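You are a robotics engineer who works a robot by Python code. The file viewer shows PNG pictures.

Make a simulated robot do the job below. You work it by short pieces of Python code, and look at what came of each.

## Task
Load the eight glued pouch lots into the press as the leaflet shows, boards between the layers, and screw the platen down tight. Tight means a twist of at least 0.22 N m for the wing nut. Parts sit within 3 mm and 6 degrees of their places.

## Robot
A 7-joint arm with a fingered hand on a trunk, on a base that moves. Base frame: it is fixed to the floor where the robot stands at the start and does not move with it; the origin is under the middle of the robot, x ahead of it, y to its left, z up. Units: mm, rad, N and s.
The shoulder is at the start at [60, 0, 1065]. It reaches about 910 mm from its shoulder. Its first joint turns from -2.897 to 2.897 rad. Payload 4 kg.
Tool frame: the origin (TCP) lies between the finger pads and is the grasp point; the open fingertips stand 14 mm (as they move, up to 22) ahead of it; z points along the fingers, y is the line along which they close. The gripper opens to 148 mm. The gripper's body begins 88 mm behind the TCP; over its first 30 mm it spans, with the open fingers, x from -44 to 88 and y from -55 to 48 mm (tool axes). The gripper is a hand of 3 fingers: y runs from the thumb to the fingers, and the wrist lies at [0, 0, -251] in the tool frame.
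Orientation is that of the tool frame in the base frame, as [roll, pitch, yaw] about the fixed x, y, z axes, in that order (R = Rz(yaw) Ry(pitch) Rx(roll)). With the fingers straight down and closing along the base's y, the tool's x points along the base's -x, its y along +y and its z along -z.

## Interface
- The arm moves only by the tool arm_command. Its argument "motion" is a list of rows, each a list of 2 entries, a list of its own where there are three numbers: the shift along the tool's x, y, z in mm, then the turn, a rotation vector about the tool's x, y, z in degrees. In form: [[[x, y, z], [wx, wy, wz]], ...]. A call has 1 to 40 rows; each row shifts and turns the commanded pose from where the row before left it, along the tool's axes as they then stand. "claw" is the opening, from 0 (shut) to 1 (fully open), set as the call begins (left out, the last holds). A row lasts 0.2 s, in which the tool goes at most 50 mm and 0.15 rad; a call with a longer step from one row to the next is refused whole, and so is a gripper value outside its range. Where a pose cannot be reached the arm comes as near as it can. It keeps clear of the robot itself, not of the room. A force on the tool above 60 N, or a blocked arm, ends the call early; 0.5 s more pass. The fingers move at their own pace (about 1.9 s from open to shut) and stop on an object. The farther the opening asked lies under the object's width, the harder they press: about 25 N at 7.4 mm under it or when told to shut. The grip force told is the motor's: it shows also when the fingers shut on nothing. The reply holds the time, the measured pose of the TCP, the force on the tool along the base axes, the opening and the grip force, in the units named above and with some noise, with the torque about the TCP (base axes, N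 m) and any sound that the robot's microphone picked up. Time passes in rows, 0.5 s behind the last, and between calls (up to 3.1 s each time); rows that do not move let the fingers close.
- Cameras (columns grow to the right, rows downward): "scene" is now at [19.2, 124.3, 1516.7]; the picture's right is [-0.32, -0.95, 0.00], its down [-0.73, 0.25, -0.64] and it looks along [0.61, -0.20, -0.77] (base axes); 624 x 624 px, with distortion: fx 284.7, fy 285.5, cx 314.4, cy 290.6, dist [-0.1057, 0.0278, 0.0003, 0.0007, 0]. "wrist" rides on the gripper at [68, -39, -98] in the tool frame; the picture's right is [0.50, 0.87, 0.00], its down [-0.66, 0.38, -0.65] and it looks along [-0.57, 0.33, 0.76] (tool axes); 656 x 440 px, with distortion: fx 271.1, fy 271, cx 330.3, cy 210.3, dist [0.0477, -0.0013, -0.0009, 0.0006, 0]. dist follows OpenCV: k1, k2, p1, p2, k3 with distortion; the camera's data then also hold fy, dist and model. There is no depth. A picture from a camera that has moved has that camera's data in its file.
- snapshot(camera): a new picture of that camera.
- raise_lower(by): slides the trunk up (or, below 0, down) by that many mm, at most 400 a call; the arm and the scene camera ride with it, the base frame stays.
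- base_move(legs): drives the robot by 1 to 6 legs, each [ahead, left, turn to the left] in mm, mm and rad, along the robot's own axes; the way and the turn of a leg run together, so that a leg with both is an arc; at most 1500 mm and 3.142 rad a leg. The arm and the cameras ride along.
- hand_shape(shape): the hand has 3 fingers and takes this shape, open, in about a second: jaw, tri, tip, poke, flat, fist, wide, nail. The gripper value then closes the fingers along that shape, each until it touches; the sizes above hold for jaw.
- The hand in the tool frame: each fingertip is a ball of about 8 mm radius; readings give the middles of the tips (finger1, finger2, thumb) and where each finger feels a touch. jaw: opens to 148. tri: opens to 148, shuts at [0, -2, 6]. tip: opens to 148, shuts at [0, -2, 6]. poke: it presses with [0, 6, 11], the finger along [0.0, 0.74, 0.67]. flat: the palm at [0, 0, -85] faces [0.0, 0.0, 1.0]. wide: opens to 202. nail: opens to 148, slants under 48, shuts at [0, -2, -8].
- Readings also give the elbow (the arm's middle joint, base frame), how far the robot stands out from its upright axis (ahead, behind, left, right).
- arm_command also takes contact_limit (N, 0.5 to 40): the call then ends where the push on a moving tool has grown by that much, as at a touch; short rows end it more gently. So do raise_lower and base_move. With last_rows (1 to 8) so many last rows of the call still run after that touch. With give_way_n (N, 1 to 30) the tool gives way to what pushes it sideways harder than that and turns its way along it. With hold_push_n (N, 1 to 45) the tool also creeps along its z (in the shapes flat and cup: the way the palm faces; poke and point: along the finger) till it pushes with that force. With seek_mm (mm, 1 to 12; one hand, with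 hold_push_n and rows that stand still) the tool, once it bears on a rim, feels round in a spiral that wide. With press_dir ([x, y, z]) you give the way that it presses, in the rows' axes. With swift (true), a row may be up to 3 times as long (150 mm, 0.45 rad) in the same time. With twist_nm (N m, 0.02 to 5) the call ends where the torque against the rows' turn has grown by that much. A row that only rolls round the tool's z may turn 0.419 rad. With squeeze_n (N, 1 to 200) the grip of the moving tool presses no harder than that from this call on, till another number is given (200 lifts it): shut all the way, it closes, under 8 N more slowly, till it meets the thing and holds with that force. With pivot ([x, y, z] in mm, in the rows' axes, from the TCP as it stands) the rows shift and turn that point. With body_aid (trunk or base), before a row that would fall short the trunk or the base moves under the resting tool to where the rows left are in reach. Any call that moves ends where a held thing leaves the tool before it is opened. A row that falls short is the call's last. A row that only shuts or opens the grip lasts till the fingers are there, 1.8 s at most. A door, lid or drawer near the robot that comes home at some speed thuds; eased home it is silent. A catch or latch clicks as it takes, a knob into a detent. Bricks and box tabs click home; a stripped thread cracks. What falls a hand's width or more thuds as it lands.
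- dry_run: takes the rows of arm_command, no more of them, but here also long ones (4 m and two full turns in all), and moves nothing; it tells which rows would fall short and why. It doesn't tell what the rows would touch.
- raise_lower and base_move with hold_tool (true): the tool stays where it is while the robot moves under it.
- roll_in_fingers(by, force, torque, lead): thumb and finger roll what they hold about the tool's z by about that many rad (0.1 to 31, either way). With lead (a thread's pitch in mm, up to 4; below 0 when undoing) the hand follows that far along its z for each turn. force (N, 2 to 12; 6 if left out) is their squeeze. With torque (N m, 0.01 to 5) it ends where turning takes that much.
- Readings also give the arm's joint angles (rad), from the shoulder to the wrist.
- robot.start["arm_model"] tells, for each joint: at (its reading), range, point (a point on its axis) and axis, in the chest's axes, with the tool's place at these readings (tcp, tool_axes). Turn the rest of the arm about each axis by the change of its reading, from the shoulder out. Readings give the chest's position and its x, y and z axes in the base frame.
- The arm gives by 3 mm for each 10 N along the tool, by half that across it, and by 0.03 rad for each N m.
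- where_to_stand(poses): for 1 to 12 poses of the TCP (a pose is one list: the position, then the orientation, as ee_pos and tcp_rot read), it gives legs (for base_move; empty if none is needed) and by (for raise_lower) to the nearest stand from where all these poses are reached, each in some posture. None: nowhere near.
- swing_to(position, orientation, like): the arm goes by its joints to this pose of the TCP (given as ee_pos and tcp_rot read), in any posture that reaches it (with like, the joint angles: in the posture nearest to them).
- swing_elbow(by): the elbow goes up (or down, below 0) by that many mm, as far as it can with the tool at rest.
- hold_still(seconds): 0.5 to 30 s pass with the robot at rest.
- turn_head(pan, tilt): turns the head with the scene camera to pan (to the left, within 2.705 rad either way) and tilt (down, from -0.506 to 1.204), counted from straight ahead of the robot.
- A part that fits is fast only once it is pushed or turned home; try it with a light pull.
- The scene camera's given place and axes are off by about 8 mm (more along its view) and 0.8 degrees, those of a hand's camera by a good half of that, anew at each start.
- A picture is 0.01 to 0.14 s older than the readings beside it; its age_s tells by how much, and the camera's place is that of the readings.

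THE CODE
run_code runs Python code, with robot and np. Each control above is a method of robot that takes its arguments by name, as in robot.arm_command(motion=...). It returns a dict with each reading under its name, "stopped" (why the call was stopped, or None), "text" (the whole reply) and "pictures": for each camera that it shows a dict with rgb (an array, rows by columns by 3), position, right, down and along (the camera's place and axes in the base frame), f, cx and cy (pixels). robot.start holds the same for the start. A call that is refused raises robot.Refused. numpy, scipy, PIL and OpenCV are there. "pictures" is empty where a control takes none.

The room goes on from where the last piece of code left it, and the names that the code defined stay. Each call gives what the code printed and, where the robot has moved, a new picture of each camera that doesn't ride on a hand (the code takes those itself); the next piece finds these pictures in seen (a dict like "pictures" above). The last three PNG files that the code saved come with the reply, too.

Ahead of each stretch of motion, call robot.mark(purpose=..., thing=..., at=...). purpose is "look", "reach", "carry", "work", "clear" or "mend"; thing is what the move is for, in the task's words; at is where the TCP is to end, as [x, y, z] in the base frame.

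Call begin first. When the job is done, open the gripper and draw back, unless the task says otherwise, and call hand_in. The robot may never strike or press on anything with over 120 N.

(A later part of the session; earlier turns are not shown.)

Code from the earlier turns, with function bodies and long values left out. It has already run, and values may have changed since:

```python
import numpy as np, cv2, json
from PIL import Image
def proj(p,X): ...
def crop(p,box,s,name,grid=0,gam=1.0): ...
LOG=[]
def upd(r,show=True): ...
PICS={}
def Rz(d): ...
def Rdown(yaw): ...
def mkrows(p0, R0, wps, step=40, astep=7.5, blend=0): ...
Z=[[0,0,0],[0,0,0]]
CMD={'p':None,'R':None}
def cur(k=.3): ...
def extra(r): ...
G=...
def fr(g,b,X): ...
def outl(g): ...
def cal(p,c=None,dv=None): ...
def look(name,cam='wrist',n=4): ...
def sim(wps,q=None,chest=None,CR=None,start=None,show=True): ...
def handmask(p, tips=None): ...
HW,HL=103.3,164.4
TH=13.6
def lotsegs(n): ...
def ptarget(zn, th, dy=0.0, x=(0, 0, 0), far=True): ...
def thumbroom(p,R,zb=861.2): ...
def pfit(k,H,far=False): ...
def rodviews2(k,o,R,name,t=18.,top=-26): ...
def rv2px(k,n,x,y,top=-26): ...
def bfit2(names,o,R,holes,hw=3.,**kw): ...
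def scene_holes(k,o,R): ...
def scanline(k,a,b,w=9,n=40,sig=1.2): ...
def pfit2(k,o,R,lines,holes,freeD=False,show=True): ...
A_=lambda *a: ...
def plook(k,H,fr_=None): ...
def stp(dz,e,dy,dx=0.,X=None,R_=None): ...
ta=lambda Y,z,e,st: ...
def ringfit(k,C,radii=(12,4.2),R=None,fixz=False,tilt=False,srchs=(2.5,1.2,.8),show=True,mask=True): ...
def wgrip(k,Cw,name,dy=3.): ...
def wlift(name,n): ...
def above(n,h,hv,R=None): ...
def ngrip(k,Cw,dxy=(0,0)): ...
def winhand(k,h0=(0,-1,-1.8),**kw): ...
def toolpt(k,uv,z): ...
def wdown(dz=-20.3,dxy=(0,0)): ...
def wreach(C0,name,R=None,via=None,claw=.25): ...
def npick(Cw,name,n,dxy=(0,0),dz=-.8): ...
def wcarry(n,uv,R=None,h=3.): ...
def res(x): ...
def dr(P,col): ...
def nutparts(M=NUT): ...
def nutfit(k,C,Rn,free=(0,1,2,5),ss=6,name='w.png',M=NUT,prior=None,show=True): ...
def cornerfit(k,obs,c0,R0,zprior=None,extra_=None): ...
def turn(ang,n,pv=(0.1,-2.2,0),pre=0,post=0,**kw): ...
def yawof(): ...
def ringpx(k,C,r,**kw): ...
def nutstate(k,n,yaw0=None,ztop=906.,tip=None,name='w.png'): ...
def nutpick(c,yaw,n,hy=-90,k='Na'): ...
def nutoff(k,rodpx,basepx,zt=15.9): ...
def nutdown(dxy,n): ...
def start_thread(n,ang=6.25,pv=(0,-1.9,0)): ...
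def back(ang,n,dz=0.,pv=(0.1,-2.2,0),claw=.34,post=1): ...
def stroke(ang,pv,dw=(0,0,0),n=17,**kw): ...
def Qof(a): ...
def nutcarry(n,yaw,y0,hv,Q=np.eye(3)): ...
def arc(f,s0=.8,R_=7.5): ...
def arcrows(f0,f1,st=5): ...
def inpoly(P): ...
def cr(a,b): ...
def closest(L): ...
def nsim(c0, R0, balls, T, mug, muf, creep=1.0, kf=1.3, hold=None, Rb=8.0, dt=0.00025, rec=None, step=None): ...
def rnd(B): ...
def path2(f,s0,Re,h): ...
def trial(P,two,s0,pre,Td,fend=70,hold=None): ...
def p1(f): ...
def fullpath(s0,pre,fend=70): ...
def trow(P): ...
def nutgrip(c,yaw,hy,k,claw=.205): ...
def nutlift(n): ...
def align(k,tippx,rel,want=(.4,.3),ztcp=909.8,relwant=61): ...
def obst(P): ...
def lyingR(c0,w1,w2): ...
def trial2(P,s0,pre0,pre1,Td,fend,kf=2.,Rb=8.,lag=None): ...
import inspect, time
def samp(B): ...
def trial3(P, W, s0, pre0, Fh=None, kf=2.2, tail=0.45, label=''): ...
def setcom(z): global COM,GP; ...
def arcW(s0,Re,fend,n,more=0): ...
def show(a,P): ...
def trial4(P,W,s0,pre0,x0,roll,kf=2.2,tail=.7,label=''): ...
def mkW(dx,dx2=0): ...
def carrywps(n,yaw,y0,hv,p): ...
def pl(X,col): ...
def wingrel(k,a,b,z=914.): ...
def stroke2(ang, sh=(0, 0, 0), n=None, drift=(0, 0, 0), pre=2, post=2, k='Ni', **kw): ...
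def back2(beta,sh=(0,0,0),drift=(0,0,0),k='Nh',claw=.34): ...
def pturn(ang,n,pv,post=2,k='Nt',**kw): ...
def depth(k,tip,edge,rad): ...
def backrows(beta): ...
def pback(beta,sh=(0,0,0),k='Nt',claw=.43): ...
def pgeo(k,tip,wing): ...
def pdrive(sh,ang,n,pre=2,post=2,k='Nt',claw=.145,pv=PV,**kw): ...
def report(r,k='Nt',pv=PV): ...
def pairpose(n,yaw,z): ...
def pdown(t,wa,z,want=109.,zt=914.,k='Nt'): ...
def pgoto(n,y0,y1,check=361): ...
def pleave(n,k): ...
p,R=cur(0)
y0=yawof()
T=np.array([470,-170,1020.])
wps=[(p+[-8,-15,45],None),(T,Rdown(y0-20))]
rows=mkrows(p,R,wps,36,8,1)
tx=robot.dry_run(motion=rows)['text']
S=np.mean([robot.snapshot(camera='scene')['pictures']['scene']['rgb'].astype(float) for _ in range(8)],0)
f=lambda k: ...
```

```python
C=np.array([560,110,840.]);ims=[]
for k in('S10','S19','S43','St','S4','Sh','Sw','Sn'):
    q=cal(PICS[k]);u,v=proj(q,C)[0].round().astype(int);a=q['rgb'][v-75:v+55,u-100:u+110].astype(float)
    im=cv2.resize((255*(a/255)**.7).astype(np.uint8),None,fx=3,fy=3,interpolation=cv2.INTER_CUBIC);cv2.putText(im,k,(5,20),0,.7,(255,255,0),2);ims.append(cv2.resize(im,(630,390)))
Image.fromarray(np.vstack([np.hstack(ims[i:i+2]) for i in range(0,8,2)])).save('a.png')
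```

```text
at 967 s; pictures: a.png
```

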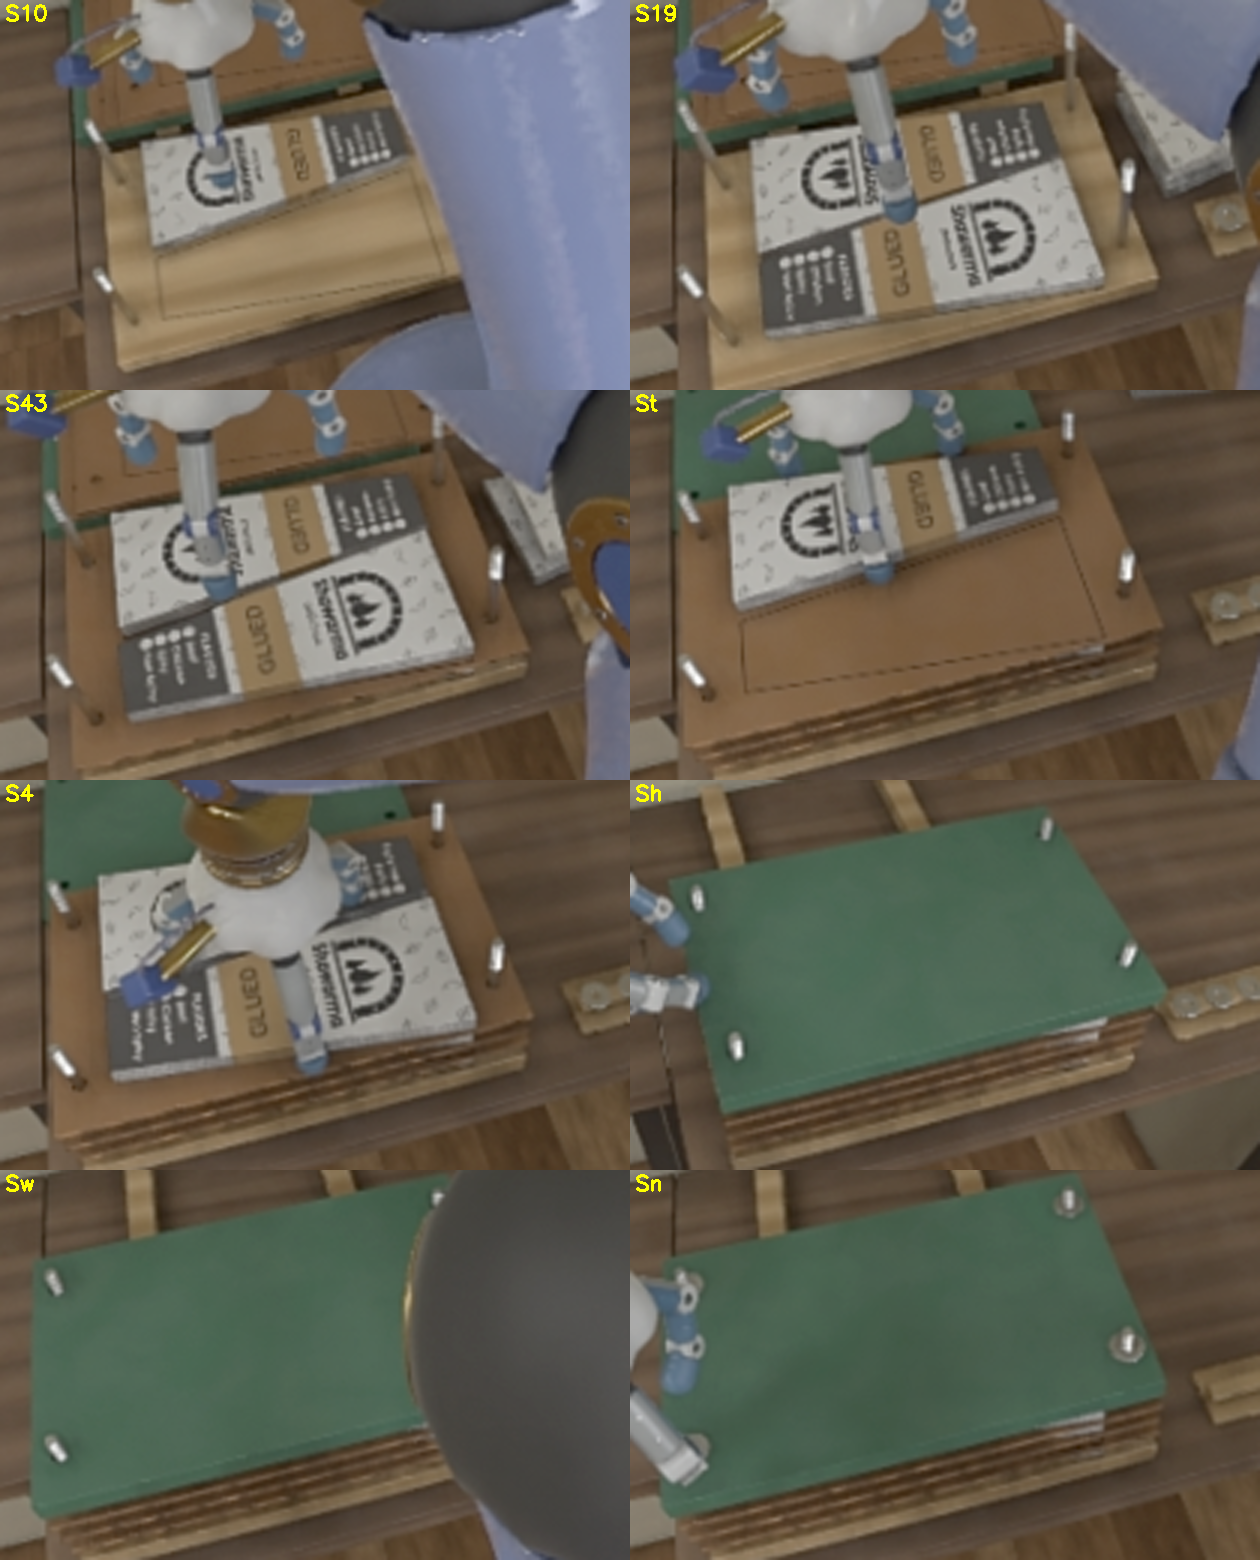

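```python
import types
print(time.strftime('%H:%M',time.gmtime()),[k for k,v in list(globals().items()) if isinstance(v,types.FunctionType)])
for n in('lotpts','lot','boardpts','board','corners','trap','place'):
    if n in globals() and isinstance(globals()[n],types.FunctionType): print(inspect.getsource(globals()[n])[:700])
# wrist pictures that see the front right corner of the lower layers from the front
X=np.array([497.,0,818.]);out=[]
for k,v in PICS.items():
    if v.get('cam')=='wrist':
        q=cal(v);d=X-q['position'];
        if d[0]>25 and d@q['along']>0:
            uv=proj(q,X)[0]
            if 0<uv[0]<656 and 0<uv[1]<440: out.append((k,round(d[0]/-d[2],2),round(np.linalg.norm(d)),uv.round().tolist()))
print(out)
```

```text
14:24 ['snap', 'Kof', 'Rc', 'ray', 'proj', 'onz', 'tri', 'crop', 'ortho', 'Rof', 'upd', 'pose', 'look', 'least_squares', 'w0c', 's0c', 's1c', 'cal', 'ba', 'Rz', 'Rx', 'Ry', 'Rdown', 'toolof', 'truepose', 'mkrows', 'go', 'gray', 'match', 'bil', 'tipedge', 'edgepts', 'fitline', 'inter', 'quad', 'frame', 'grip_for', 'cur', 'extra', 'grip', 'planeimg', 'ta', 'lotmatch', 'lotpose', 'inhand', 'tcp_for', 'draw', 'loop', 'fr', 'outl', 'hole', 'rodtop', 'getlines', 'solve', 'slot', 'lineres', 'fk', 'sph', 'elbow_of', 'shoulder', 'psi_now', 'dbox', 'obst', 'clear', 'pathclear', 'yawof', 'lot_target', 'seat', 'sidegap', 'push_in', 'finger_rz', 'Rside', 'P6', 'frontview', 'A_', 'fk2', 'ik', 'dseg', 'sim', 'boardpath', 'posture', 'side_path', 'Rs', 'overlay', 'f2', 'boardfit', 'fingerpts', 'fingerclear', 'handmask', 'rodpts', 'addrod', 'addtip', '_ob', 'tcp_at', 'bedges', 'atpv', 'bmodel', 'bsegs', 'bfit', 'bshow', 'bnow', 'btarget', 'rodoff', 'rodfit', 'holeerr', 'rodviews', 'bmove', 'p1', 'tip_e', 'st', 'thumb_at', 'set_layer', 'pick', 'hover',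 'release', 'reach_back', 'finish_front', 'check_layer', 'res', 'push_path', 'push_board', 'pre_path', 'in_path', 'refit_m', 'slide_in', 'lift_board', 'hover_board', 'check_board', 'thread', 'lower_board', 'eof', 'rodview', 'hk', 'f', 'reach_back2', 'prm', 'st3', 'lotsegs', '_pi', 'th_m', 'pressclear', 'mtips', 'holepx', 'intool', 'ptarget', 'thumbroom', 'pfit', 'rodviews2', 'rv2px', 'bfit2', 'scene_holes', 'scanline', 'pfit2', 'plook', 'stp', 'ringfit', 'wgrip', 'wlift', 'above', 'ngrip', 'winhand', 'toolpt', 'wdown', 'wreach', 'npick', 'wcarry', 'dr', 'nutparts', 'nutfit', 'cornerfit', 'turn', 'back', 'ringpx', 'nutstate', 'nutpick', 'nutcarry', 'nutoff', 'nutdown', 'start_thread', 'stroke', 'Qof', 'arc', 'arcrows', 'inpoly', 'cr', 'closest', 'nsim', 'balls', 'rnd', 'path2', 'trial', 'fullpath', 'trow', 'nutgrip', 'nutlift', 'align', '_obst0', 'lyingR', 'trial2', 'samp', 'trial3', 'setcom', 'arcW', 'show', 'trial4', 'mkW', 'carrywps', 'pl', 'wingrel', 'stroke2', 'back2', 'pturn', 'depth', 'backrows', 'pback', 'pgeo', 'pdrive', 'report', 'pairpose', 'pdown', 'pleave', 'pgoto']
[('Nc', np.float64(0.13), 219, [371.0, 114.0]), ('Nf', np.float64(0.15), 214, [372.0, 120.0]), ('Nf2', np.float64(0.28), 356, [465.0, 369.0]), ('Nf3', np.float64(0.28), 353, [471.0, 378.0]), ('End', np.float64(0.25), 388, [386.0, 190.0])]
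at 967 s; pictures: none, as the robot has not moved
```

```python
print(HW,HL,TH)
look('Send',cam='scene',n=12);q=cal(PICS['Send'])
pitch=TH+5.05
def ov(k,box,s,name):
    q=cal(PICS[k]);im=crop(PICS[k],box,s,None,1000,gam=.7);im0=im.copy()
    def ln(A,B,col):
        X=np.linspace(A,B,30);cv2.polylines(im,[((proj(q,fr(G,'p',X))-box[:2]+.5)*s).astype(np.int32)],False,col,1)
    for n in range(4):
        z=n*pitch
        ln([-HW,-HL,z],[-HW,HL,z],(0,255,255));ln([-HW,-HL,z+TH],[-HW,HL,z+TH],(255,255,0))
        for zz in(z,z+TH): ln([-100.9,-122.5,zz],[-94,-58,zz],(255,0,0))
        ln([-100.9,-122.5,z],[-100.9,-122.5,z+TH],(255,0,0))
    Image.fromarray(np.vstack([im0,im])).save(name)
ov('Send',(290,330,350,368),16,'a.png')
ov('Nf3',(430,335,510,415),10,'b.png') if False else None
a=crop(PICS['Nf3'],(420,320,520,420),8,None,20,gam=.6);b=crop(PICS['Nf2'],(420,320,520,420),8,None,20,gam=.6);Image.fromarray(np.hstack([a,b])).save('b.png')
```

```text
103.3 164.4 13.6
at 967 s; pictures: a.png, b.png
```

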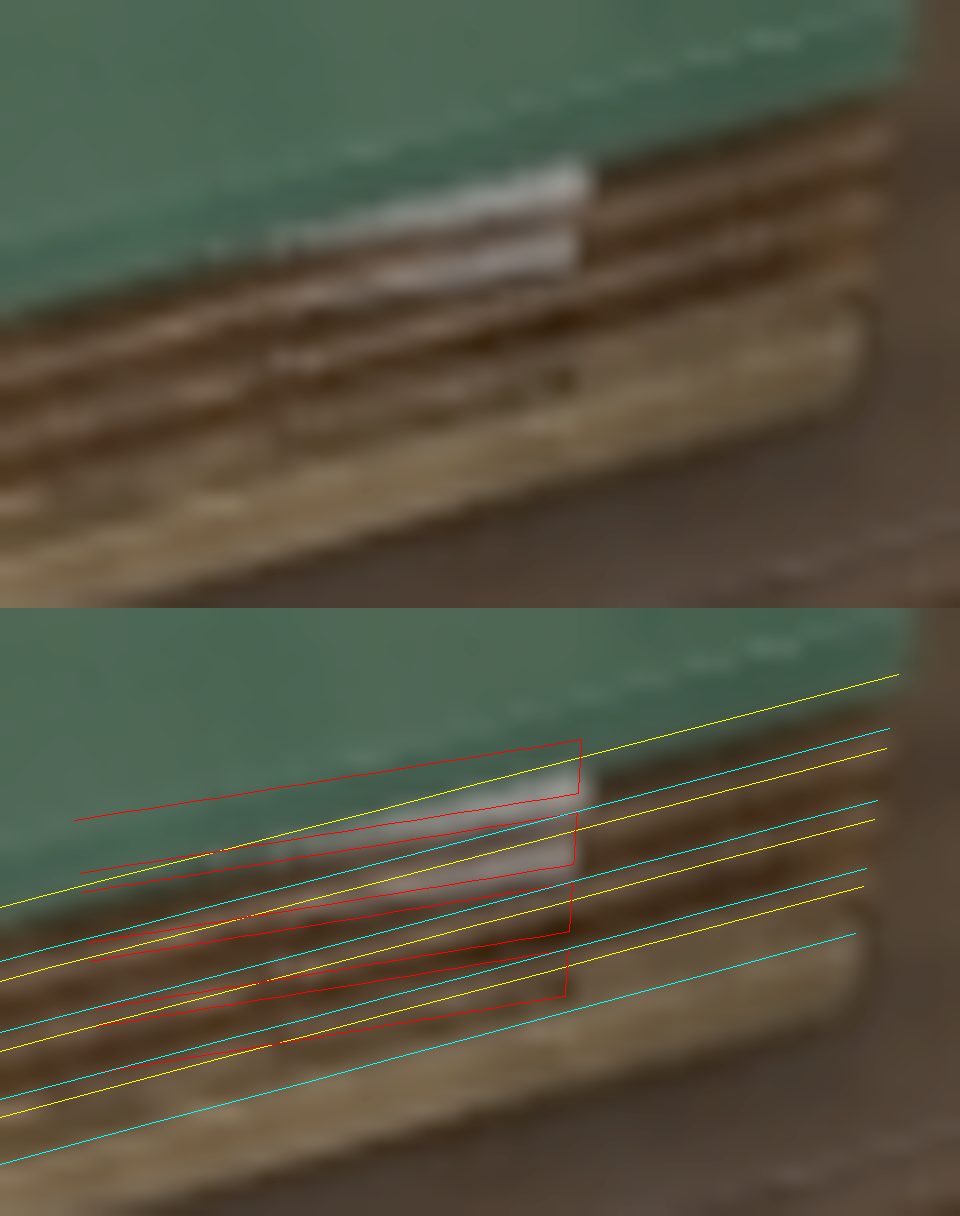

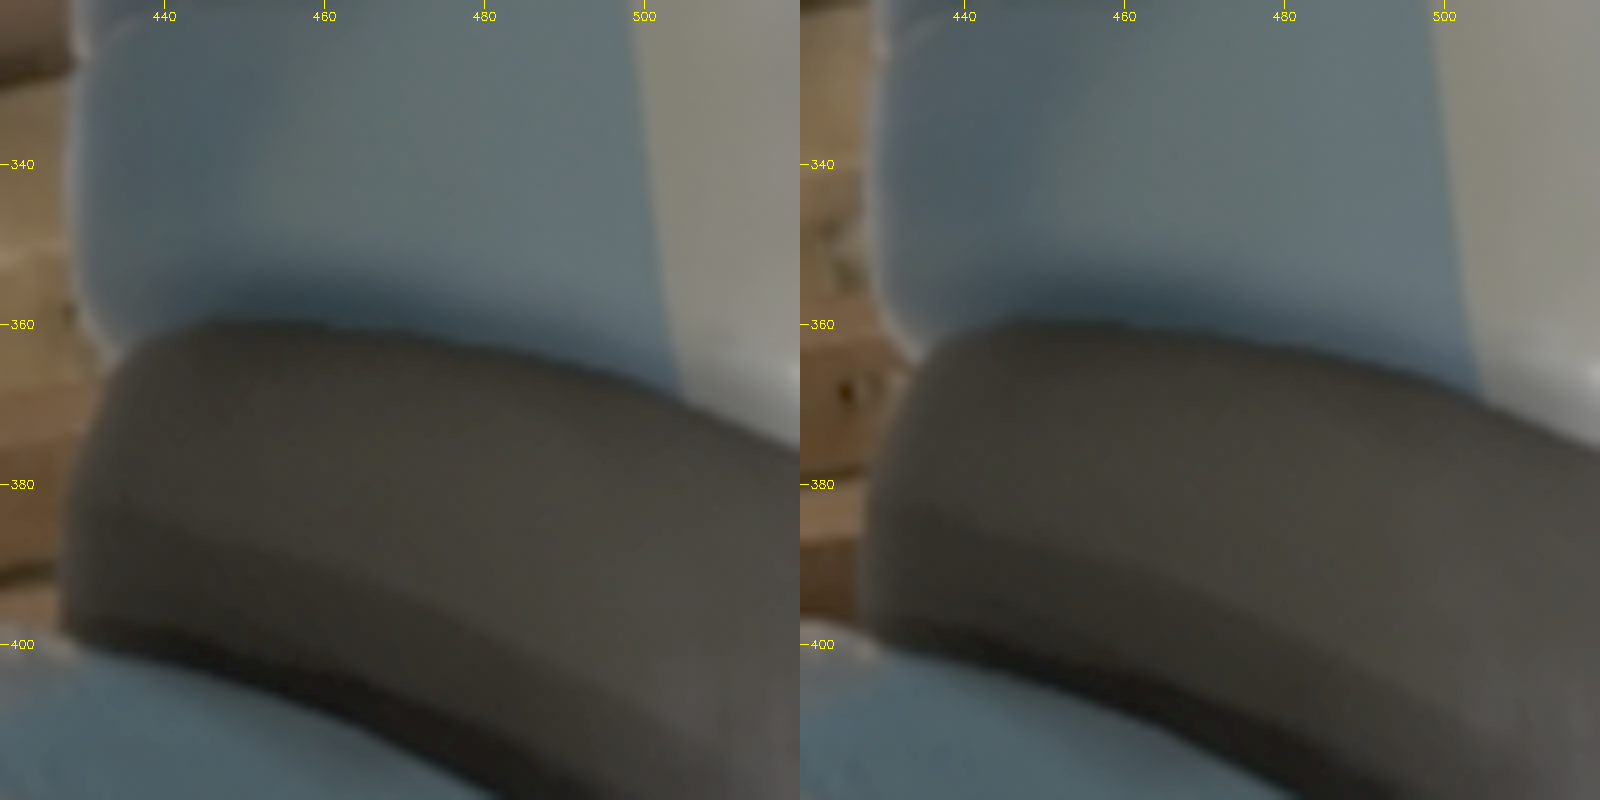

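```python
def ov2(k,w=40,h=26,s=8,nl=4):
    q=cal(PICS[k]);u,v=proj(q,fr(G,'p',[-100,-100,20]))[0].round().astype(int);box=(u-w,v-h,u+w,v+h)
    im=crop(PICS[k],box,s,None,1000,gam=.7)
    for n in range(nl):
        X=fr(G,'p',[[-100.9,-122.5,n*pitch]]);pt=((proj(q,X)[0]-box[:2]+.5)*s).astype(int);cv2.circle(im,tuple(int(x) for x in pt),3,(255,0,0),-1)
    cv2.putText(im,k,(5,40),0,.9,(255,255,0),2);return im
ks=['S19','S20','S22','S27','S30','S32','S33','S34','S36','S39','S43','Sq2']
ims=[ov2(k,s=6,nl=2) for k in ks]
Image.fromarray(np.vstack([np.hstack(ims[i:i+3]) for i in range(0,12,3)])).save('a.png')
```

```text
at 967 s; pictures: a.png
```

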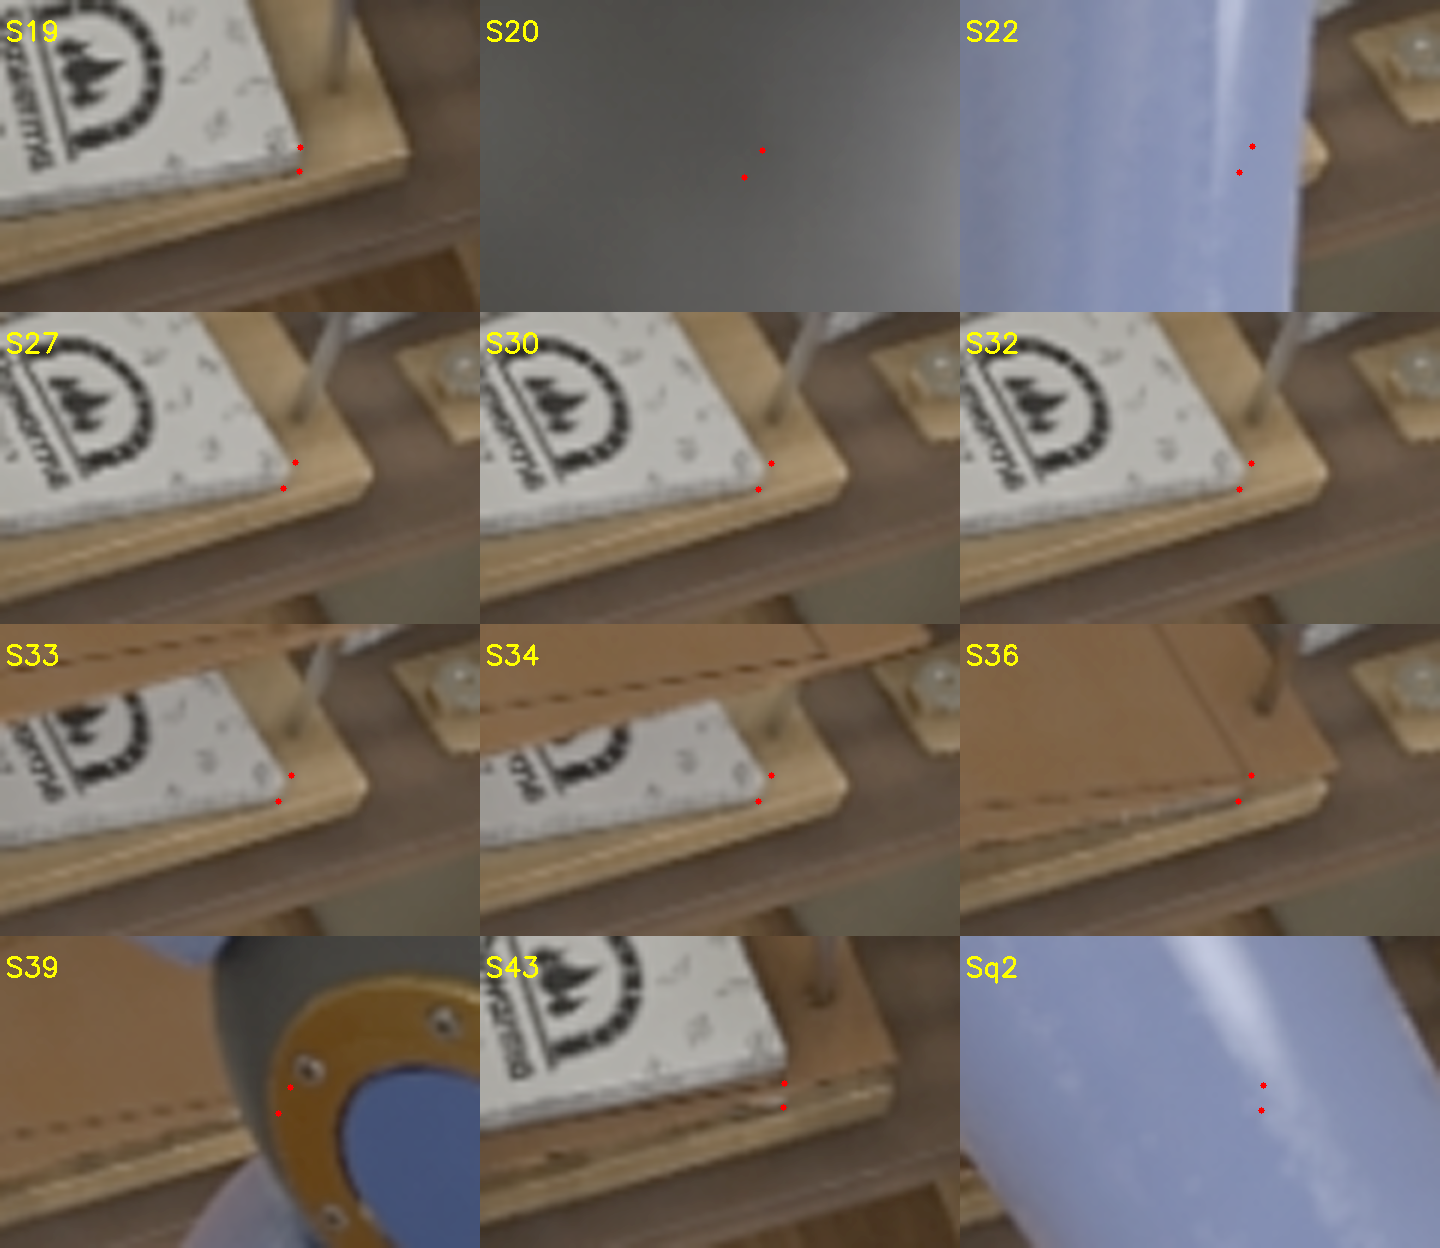

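```python
ks=['S36','S43','Sq','Sl','St','S4','Sh','S','Sn','Sf','Sx','Send']
def ov3(k,w=24,h=16,s=10):
    q=cal(PICS[k]);u,v=proj(q,fr(G,'p',[-100,-105,22]))[0].round().astype(int);box=(u-w,v-h,u+w,v+h)
    im=crop(PICS[k],box,s,None,1000,gam=.7)
    for n in range(4):
        X=fr(G,'p',[[-100.9,-128,n*pitch]]);pt=((proj(q,X)[0]-box[:2]+.5)*s).astype(int);cv2.circle(im,tuple(int(x) for x in pt),2,(255,0,0),-1)
    d=fr(G,'p',[-100,-122,7])-q['position'];cv2.putText(im,k+' %.2f'%(d[0]/-d[2]),(5,40),0,.8,(255,255,0),2);return im
ims=[ov3(k) for k in ks]
Image.fromarray(np.vstack([np.hstack(ims[i:i+3]) for i in range(0,12,3)])).save('a.png')
```

```text
at 967 s; pictures: a.png
```

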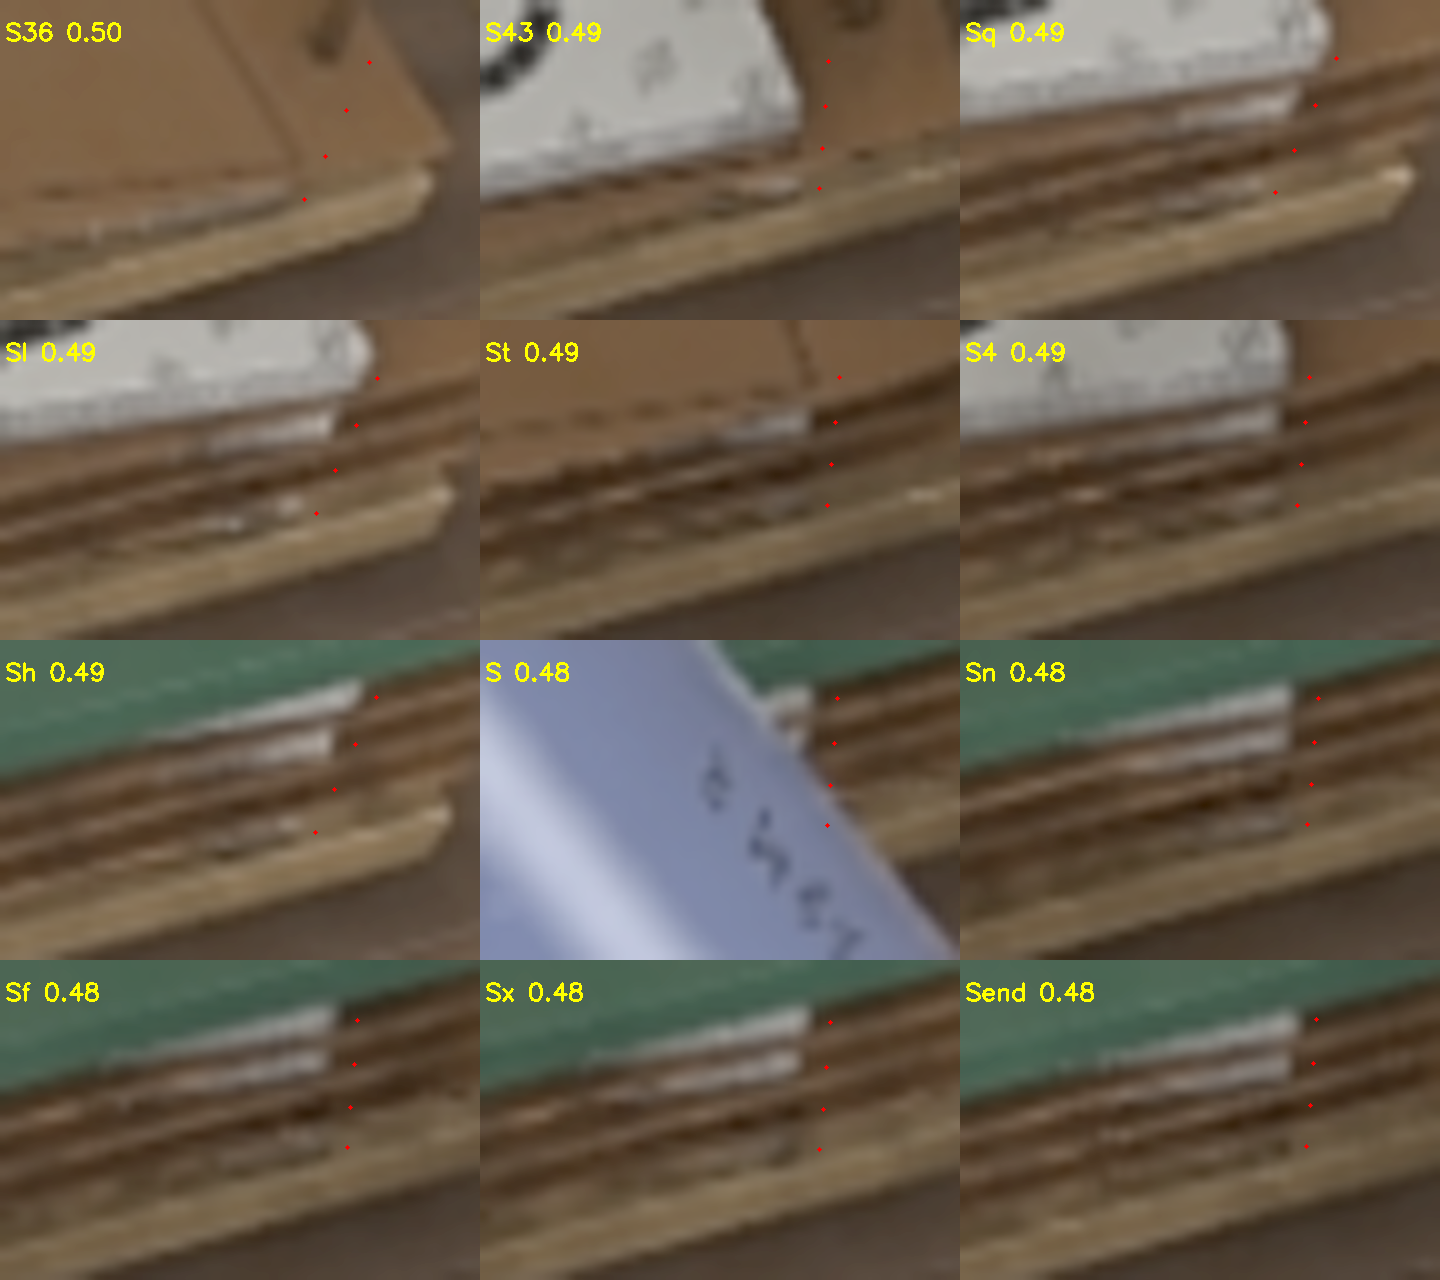

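```python
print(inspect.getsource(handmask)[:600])
O=outl(G);res_=[]
for k,v in PICS.items():
    if v.get('cam')!='wrist': continue
    q=cal(v);c=(q['position']-fr(G,'p',[0,0,0]))@Rz(G['pa']);vis=[]
    for n in(0,1):
        for i,X in enumerate(O):
            X=X+[0,0,n*pitch+3];d=c-X
            if d[2]<=0: f=1
            else: f=min(1,(TH-3)/d[2])
            E=X+d*f
            if abs(E[0])<HW and abs(E[1])<HL: continue
            W_=fr(G,'p',X)
            if (W_-q['position'])@q['along']<20: continue
            uv=proj(q,W_)[0]
            if 5<uv[0]<650 and 5<uv[1]<435: vis.append((n,i,int(uv[0]),int(uv[1])))
    if len(vis)>=2: print(k,c.round(0),vis)
```

```text
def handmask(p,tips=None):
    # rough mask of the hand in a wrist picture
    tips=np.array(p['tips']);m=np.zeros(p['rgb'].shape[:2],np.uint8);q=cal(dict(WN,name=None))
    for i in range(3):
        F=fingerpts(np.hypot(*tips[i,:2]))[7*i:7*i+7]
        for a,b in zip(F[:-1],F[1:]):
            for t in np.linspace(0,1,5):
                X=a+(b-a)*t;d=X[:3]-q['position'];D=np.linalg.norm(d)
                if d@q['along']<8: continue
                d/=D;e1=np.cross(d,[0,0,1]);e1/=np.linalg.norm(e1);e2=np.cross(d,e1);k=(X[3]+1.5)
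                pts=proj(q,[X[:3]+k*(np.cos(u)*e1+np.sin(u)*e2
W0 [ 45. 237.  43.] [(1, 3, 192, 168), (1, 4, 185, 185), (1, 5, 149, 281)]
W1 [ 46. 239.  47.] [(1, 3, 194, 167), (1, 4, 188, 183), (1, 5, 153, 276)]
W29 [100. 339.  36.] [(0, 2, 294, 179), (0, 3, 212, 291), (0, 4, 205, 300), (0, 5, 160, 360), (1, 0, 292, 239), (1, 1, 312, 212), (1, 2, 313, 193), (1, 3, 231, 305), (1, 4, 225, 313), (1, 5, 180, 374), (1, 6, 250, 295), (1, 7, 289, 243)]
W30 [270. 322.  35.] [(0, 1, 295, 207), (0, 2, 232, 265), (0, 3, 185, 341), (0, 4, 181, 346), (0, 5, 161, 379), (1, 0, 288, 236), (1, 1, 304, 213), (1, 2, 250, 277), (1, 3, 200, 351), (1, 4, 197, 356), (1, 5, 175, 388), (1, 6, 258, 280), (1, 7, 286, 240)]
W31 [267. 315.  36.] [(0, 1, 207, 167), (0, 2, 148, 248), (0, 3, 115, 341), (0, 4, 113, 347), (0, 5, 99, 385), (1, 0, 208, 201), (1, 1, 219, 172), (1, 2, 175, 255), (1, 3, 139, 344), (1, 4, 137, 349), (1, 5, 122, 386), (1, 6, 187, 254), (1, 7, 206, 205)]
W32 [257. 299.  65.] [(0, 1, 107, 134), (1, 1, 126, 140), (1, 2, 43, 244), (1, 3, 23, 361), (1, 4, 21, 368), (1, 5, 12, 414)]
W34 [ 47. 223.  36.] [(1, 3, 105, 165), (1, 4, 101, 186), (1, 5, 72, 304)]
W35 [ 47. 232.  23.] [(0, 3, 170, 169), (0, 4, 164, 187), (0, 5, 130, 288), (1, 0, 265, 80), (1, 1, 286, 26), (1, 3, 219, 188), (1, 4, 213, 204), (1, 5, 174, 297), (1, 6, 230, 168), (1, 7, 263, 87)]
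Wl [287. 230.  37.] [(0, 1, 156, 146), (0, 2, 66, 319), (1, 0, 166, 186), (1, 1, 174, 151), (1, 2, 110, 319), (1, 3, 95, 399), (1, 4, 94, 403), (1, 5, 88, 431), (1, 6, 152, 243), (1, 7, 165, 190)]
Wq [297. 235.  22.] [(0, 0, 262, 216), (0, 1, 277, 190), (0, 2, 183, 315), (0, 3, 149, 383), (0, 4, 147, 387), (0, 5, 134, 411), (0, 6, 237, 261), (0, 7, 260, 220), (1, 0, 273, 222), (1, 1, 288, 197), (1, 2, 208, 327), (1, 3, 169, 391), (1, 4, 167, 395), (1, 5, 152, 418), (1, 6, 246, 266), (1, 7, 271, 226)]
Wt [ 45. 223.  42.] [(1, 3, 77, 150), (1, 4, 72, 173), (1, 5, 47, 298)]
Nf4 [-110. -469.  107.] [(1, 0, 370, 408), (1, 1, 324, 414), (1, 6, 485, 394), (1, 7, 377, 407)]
at 967 s; pictures: none, as the robot has not moved
```

```python
import inspect
r = robot.snapshot(camera="scene")
p = r['pictures']['scene']
from PIL import Image
im = Image.fromarray(p['rgb'])
im.resize((1248,1248), Image.LANCZOS).save('final_scene.png')
print({k:v for k,v in r.items() if k not in ('pictures','text')})
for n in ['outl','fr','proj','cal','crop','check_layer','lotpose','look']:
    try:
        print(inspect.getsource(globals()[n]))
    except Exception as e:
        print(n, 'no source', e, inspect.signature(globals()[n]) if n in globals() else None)
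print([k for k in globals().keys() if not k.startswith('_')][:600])
```

```text
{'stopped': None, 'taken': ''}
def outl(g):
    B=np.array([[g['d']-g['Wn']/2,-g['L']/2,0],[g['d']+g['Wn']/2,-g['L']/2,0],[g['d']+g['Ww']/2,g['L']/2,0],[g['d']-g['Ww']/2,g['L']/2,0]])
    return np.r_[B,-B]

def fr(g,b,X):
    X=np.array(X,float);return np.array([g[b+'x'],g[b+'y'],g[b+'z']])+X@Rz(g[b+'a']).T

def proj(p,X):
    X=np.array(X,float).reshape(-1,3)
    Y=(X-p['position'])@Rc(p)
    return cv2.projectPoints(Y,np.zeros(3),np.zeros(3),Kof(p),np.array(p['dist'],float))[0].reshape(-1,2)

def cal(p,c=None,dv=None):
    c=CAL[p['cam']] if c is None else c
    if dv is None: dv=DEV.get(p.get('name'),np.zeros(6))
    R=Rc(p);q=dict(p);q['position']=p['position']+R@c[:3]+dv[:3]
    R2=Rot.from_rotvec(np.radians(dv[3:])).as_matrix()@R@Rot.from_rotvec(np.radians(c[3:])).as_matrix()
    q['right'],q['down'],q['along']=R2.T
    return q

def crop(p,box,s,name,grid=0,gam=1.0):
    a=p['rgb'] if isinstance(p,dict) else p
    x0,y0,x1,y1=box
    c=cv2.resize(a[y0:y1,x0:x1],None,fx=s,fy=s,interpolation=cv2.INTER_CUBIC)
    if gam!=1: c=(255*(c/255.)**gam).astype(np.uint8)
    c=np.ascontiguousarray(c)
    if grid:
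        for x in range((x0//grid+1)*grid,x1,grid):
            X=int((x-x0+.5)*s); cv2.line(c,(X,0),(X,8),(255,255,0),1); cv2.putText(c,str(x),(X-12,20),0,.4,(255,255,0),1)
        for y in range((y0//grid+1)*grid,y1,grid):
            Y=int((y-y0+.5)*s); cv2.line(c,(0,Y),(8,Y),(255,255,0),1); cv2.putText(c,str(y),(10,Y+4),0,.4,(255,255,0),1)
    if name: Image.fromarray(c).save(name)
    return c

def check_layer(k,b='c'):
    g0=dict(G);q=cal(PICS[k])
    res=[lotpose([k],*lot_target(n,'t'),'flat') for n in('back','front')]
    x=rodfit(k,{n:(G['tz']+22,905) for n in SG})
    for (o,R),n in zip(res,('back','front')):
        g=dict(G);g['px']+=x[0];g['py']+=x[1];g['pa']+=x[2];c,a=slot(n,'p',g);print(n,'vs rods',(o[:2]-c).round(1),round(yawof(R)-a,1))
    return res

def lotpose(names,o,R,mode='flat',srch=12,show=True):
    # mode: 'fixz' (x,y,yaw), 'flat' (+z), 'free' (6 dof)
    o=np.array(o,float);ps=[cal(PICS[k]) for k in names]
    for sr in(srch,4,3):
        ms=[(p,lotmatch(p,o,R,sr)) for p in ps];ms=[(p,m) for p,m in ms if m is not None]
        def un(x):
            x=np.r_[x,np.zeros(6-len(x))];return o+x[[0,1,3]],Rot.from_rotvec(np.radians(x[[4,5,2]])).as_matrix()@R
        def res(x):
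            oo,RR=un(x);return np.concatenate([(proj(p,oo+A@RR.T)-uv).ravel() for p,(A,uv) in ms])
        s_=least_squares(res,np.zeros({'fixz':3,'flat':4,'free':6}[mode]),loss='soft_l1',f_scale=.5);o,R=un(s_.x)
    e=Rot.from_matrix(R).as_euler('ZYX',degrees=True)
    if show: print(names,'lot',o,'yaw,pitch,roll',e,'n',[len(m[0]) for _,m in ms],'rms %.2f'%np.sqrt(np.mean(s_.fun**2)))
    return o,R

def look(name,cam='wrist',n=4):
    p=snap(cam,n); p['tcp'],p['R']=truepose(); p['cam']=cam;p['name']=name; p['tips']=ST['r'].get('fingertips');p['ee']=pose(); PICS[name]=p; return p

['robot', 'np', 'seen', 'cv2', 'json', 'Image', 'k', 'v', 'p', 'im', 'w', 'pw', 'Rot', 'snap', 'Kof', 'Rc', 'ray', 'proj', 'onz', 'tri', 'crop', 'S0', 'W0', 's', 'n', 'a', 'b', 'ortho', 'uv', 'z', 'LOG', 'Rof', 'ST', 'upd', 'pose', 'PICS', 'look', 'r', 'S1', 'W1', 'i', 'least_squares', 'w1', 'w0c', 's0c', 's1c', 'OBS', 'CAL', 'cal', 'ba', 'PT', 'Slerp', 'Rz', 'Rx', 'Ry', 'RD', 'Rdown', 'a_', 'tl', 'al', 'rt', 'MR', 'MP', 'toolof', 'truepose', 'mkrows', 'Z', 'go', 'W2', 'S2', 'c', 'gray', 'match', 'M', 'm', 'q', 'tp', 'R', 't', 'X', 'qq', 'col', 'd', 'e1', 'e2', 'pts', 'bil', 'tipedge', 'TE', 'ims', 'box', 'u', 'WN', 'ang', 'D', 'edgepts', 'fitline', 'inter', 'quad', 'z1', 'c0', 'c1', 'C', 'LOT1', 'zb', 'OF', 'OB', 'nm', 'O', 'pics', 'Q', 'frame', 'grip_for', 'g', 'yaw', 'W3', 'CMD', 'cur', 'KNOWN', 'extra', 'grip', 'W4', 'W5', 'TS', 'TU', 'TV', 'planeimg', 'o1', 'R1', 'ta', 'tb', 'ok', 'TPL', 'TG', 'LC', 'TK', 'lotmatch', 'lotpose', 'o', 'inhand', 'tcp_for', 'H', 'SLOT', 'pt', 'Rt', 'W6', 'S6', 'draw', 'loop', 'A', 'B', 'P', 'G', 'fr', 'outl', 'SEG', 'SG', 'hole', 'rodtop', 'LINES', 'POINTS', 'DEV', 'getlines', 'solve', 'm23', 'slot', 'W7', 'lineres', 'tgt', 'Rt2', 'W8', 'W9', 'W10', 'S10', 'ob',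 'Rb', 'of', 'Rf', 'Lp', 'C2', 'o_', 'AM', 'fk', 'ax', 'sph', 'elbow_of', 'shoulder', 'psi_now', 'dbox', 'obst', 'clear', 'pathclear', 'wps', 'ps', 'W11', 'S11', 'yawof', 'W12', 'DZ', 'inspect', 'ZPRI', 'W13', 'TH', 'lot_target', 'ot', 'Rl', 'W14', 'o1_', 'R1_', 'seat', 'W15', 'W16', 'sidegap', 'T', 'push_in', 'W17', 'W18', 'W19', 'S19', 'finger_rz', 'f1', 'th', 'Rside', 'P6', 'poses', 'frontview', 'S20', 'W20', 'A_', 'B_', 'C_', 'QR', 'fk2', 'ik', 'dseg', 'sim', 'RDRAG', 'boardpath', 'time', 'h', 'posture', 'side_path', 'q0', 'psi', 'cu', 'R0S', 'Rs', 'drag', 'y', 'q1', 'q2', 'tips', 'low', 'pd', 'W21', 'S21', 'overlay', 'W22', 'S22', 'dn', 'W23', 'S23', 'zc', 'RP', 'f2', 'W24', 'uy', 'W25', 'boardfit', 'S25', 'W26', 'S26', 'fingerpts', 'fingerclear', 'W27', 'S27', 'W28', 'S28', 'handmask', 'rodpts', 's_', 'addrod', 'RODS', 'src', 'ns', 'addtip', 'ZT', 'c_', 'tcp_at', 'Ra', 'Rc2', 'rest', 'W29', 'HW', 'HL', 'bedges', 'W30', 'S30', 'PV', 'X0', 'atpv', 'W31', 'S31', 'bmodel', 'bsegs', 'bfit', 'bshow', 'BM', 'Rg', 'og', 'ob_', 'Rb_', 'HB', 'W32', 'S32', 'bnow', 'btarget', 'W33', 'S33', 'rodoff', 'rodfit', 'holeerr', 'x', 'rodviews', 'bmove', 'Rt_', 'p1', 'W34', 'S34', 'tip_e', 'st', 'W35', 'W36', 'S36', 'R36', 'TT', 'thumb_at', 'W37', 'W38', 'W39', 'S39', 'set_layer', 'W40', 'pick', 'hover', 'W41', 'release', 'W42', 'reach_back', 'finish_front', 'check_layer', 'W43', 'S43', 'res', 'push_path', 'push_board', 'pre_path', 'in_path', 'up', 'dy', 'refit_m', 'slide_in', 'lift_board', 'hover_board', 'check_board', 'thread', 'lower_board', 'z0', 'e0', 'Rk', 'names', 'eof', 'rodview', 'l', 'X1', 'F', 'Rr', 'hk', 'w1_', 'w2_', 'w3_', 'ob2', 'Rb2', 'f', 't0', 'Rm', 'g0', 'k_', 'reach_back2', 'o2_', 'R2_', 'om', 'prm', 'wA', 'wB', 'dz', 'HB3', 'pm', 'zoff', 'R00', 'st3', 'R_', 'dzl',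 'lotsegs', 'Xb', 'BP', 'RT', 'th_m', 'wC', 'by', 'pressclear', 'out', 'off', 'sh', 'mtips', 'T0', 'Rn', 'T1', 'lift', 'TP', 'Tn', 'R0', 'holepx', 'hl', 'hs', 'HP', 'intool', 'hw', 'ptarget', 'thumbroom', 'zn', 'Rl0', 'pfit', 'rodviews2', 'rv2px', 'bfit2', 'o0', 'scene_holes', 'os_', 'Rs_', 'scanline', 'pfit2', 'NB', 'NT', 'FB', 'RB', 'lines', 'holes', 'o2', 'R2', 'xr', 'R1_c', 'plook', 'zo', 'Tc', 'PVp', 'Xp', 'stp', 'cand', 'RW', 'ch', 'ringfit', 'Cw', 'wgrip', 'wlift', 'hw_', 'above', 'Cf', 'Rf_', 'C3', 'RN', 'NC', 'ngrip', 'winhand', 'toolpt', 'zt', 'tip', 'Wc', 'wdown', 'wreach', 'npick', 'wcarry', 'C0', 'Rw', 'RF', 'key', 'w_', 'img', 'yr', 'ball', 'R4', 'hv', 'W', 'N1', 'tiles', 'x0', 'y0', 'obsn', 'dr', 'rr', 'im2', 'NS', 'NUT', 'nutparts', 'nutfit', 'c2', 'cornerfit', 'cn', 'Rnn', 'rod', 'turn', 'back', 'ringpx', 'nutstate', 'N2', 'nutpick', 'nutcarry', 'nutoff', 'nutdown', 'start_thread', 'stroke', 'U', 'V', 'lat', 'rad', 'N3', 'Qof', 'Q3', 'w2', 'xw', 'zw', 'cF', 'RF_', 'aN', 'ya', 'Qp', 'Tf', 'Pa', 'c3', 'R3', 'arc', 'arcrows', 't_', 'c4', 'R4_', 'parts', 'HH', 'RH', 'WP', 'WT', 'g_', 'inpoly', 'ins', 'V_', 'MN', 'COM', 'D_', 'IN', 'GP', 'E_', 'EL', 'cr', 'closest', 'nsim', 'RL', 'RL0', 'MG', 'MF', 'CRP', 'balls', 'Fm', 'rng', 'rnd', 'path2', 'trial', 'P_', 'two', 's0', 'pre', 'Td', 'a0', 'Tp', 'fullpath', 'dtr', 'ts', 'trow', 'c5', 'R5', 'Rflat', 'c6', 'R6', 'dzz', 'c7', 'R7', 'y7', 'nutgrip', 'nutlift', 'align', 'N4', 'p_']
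at 967 s; pictures: final_scene.png
```

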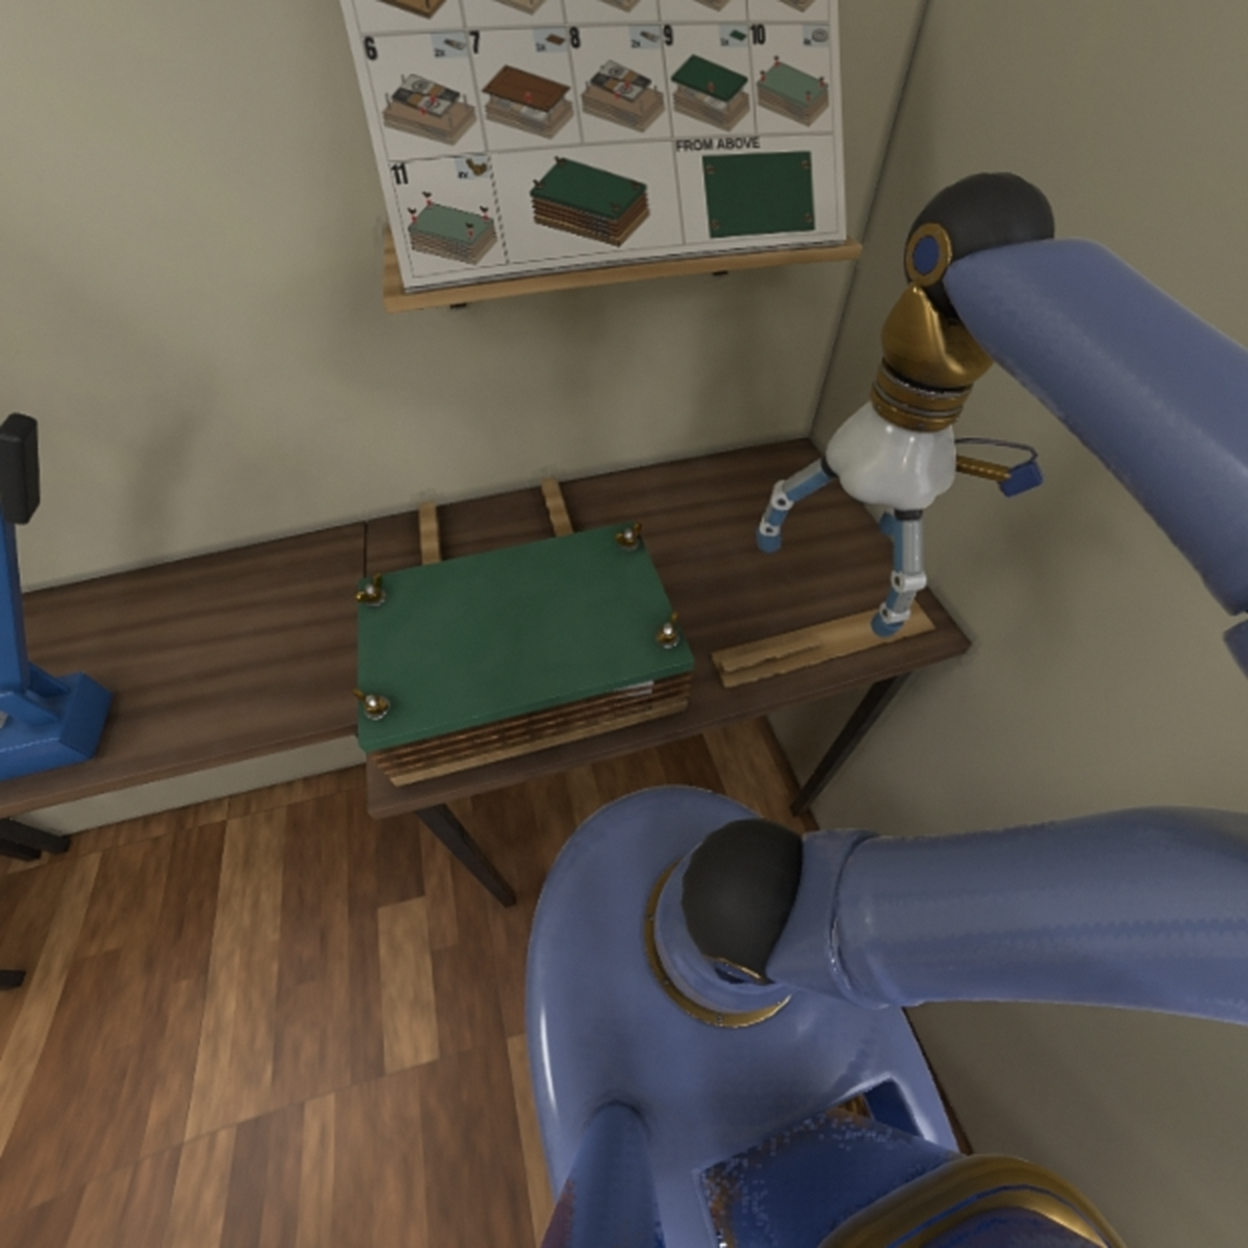

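```python
print(list(PICS.keys()))
print({k:round(float(v),2) for k,v in G.items()})
for nme in ['Wq','Wl','Wt']:
    if nme in PICS:
        p=PICS[nme]; print(nme,p['position'].round(1),np.round(p['along'],2))
        crop(p,(0,0,656,440),2,nme+'.png',grid=50,gam=.7)
```

```text
['S0', 'W0', 'S1', 'W1', 'W2', 'S2', 'W3', 'W4', 'W5', 'W6', 'S6', 'W7', 'W8', 'W9', 'W10', 'S10', 'W11', 'S11', 'W12', 'W13', 'W14', 'W15', 'W16', 'W17', 'W18', 'W19', 'S19', 'S20', 'W20', 'W21', 'S21', 'W22', 'S22', 'W23', 'S23', 'W24', 'W25', 'S25', 'W26', 'S26', 'W27', 'S27', 'W28', 'S28', 'W29', 'W30', 'S30', 'W31', 'S31', 'W32', 'S32', 'W33', 'S33', 'W34', 'S34', 'W35', 'W36', 'S36', 'W37', 'W38', 'W39', 'S39', 'W40', 'Wl', 'Wh', 'W41', 'W42', 'Wb', 'Wr', 'Wp', 'W43', 'S43', 'Wq', 'Wq2', 'Sq2', 'Sq', 'Sl', 'Wt', 'St', 'Wc', 'S4', 'Wa', 'Sh', 'Wh2', 'Wh3', 'Wh4', 'Ww', 'Sw', 'Wg', 'Wn', 'Wg2', 'Wb2', 'Wd', 'Wn1', 'Wg0', 'Wg1', 'S', 'Sn', 'Na', 'Ng', 'Nb', 'Nc', 'Nd', 'Ne', 'Nf', 'Ng2', 'Nh', 'Ni', 'Nh2', 'Ni2', 'Nr1', 'Nd2', 'Nr2', 'Sf', 'Nf1', 'Nf2', 'Nf3', 'Nf4', 'Nf5', 'Nf6', 'Nf7', 'Npre', 'Sx', 'Nr3', 'Nf8', 'Nf9', 'Nf10', 'Nf11', 'Ng3', 'Nt', 'FLdone', 'BR1', 'FR1', 'BL1', 'FL2', 'BR2', 'FR2', 'End', 'Send']
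{'px': 598.53, 'py': 118.56, 'pz': 803.77, 'pa': -1.95, 'L': 244.91, 'Ww': 109.96, 'Wn': 57.2, 'd': 45.93, 'ax': 69.82, 'ay': 146.97, 'zr': 911.18, 'b1x': 822.24, 'b1y': 83.18, 'b1z': 832.53, 'b1a': -1.9, 'mx': 828.96, 'my': 123.22, 'mz': 816.6, 'ma': -3.38, 'cx': 598.4, 'cy': 119.3, 'cz': 891.8, 'ca': -1.97, 'tx': 598.47, 'ty': 118.93, 'ta': -1.96, 'tz': 861.6, 'kx': 597.2, 'ky': 116.89, 'ka': -1.97, 'kz': 838.63}
Wq [900.4 339.4 821. ] [-0.51 -0.84  0.16]
Wl [890.7 333.3 838. ] [-0.51 -0.71  0.49]
Wt [648.8 333.3 843.7] [-0.39 -0.75  0.54]
at 967 s; pictures: Wq.png, Wl.png, Wt.png
```

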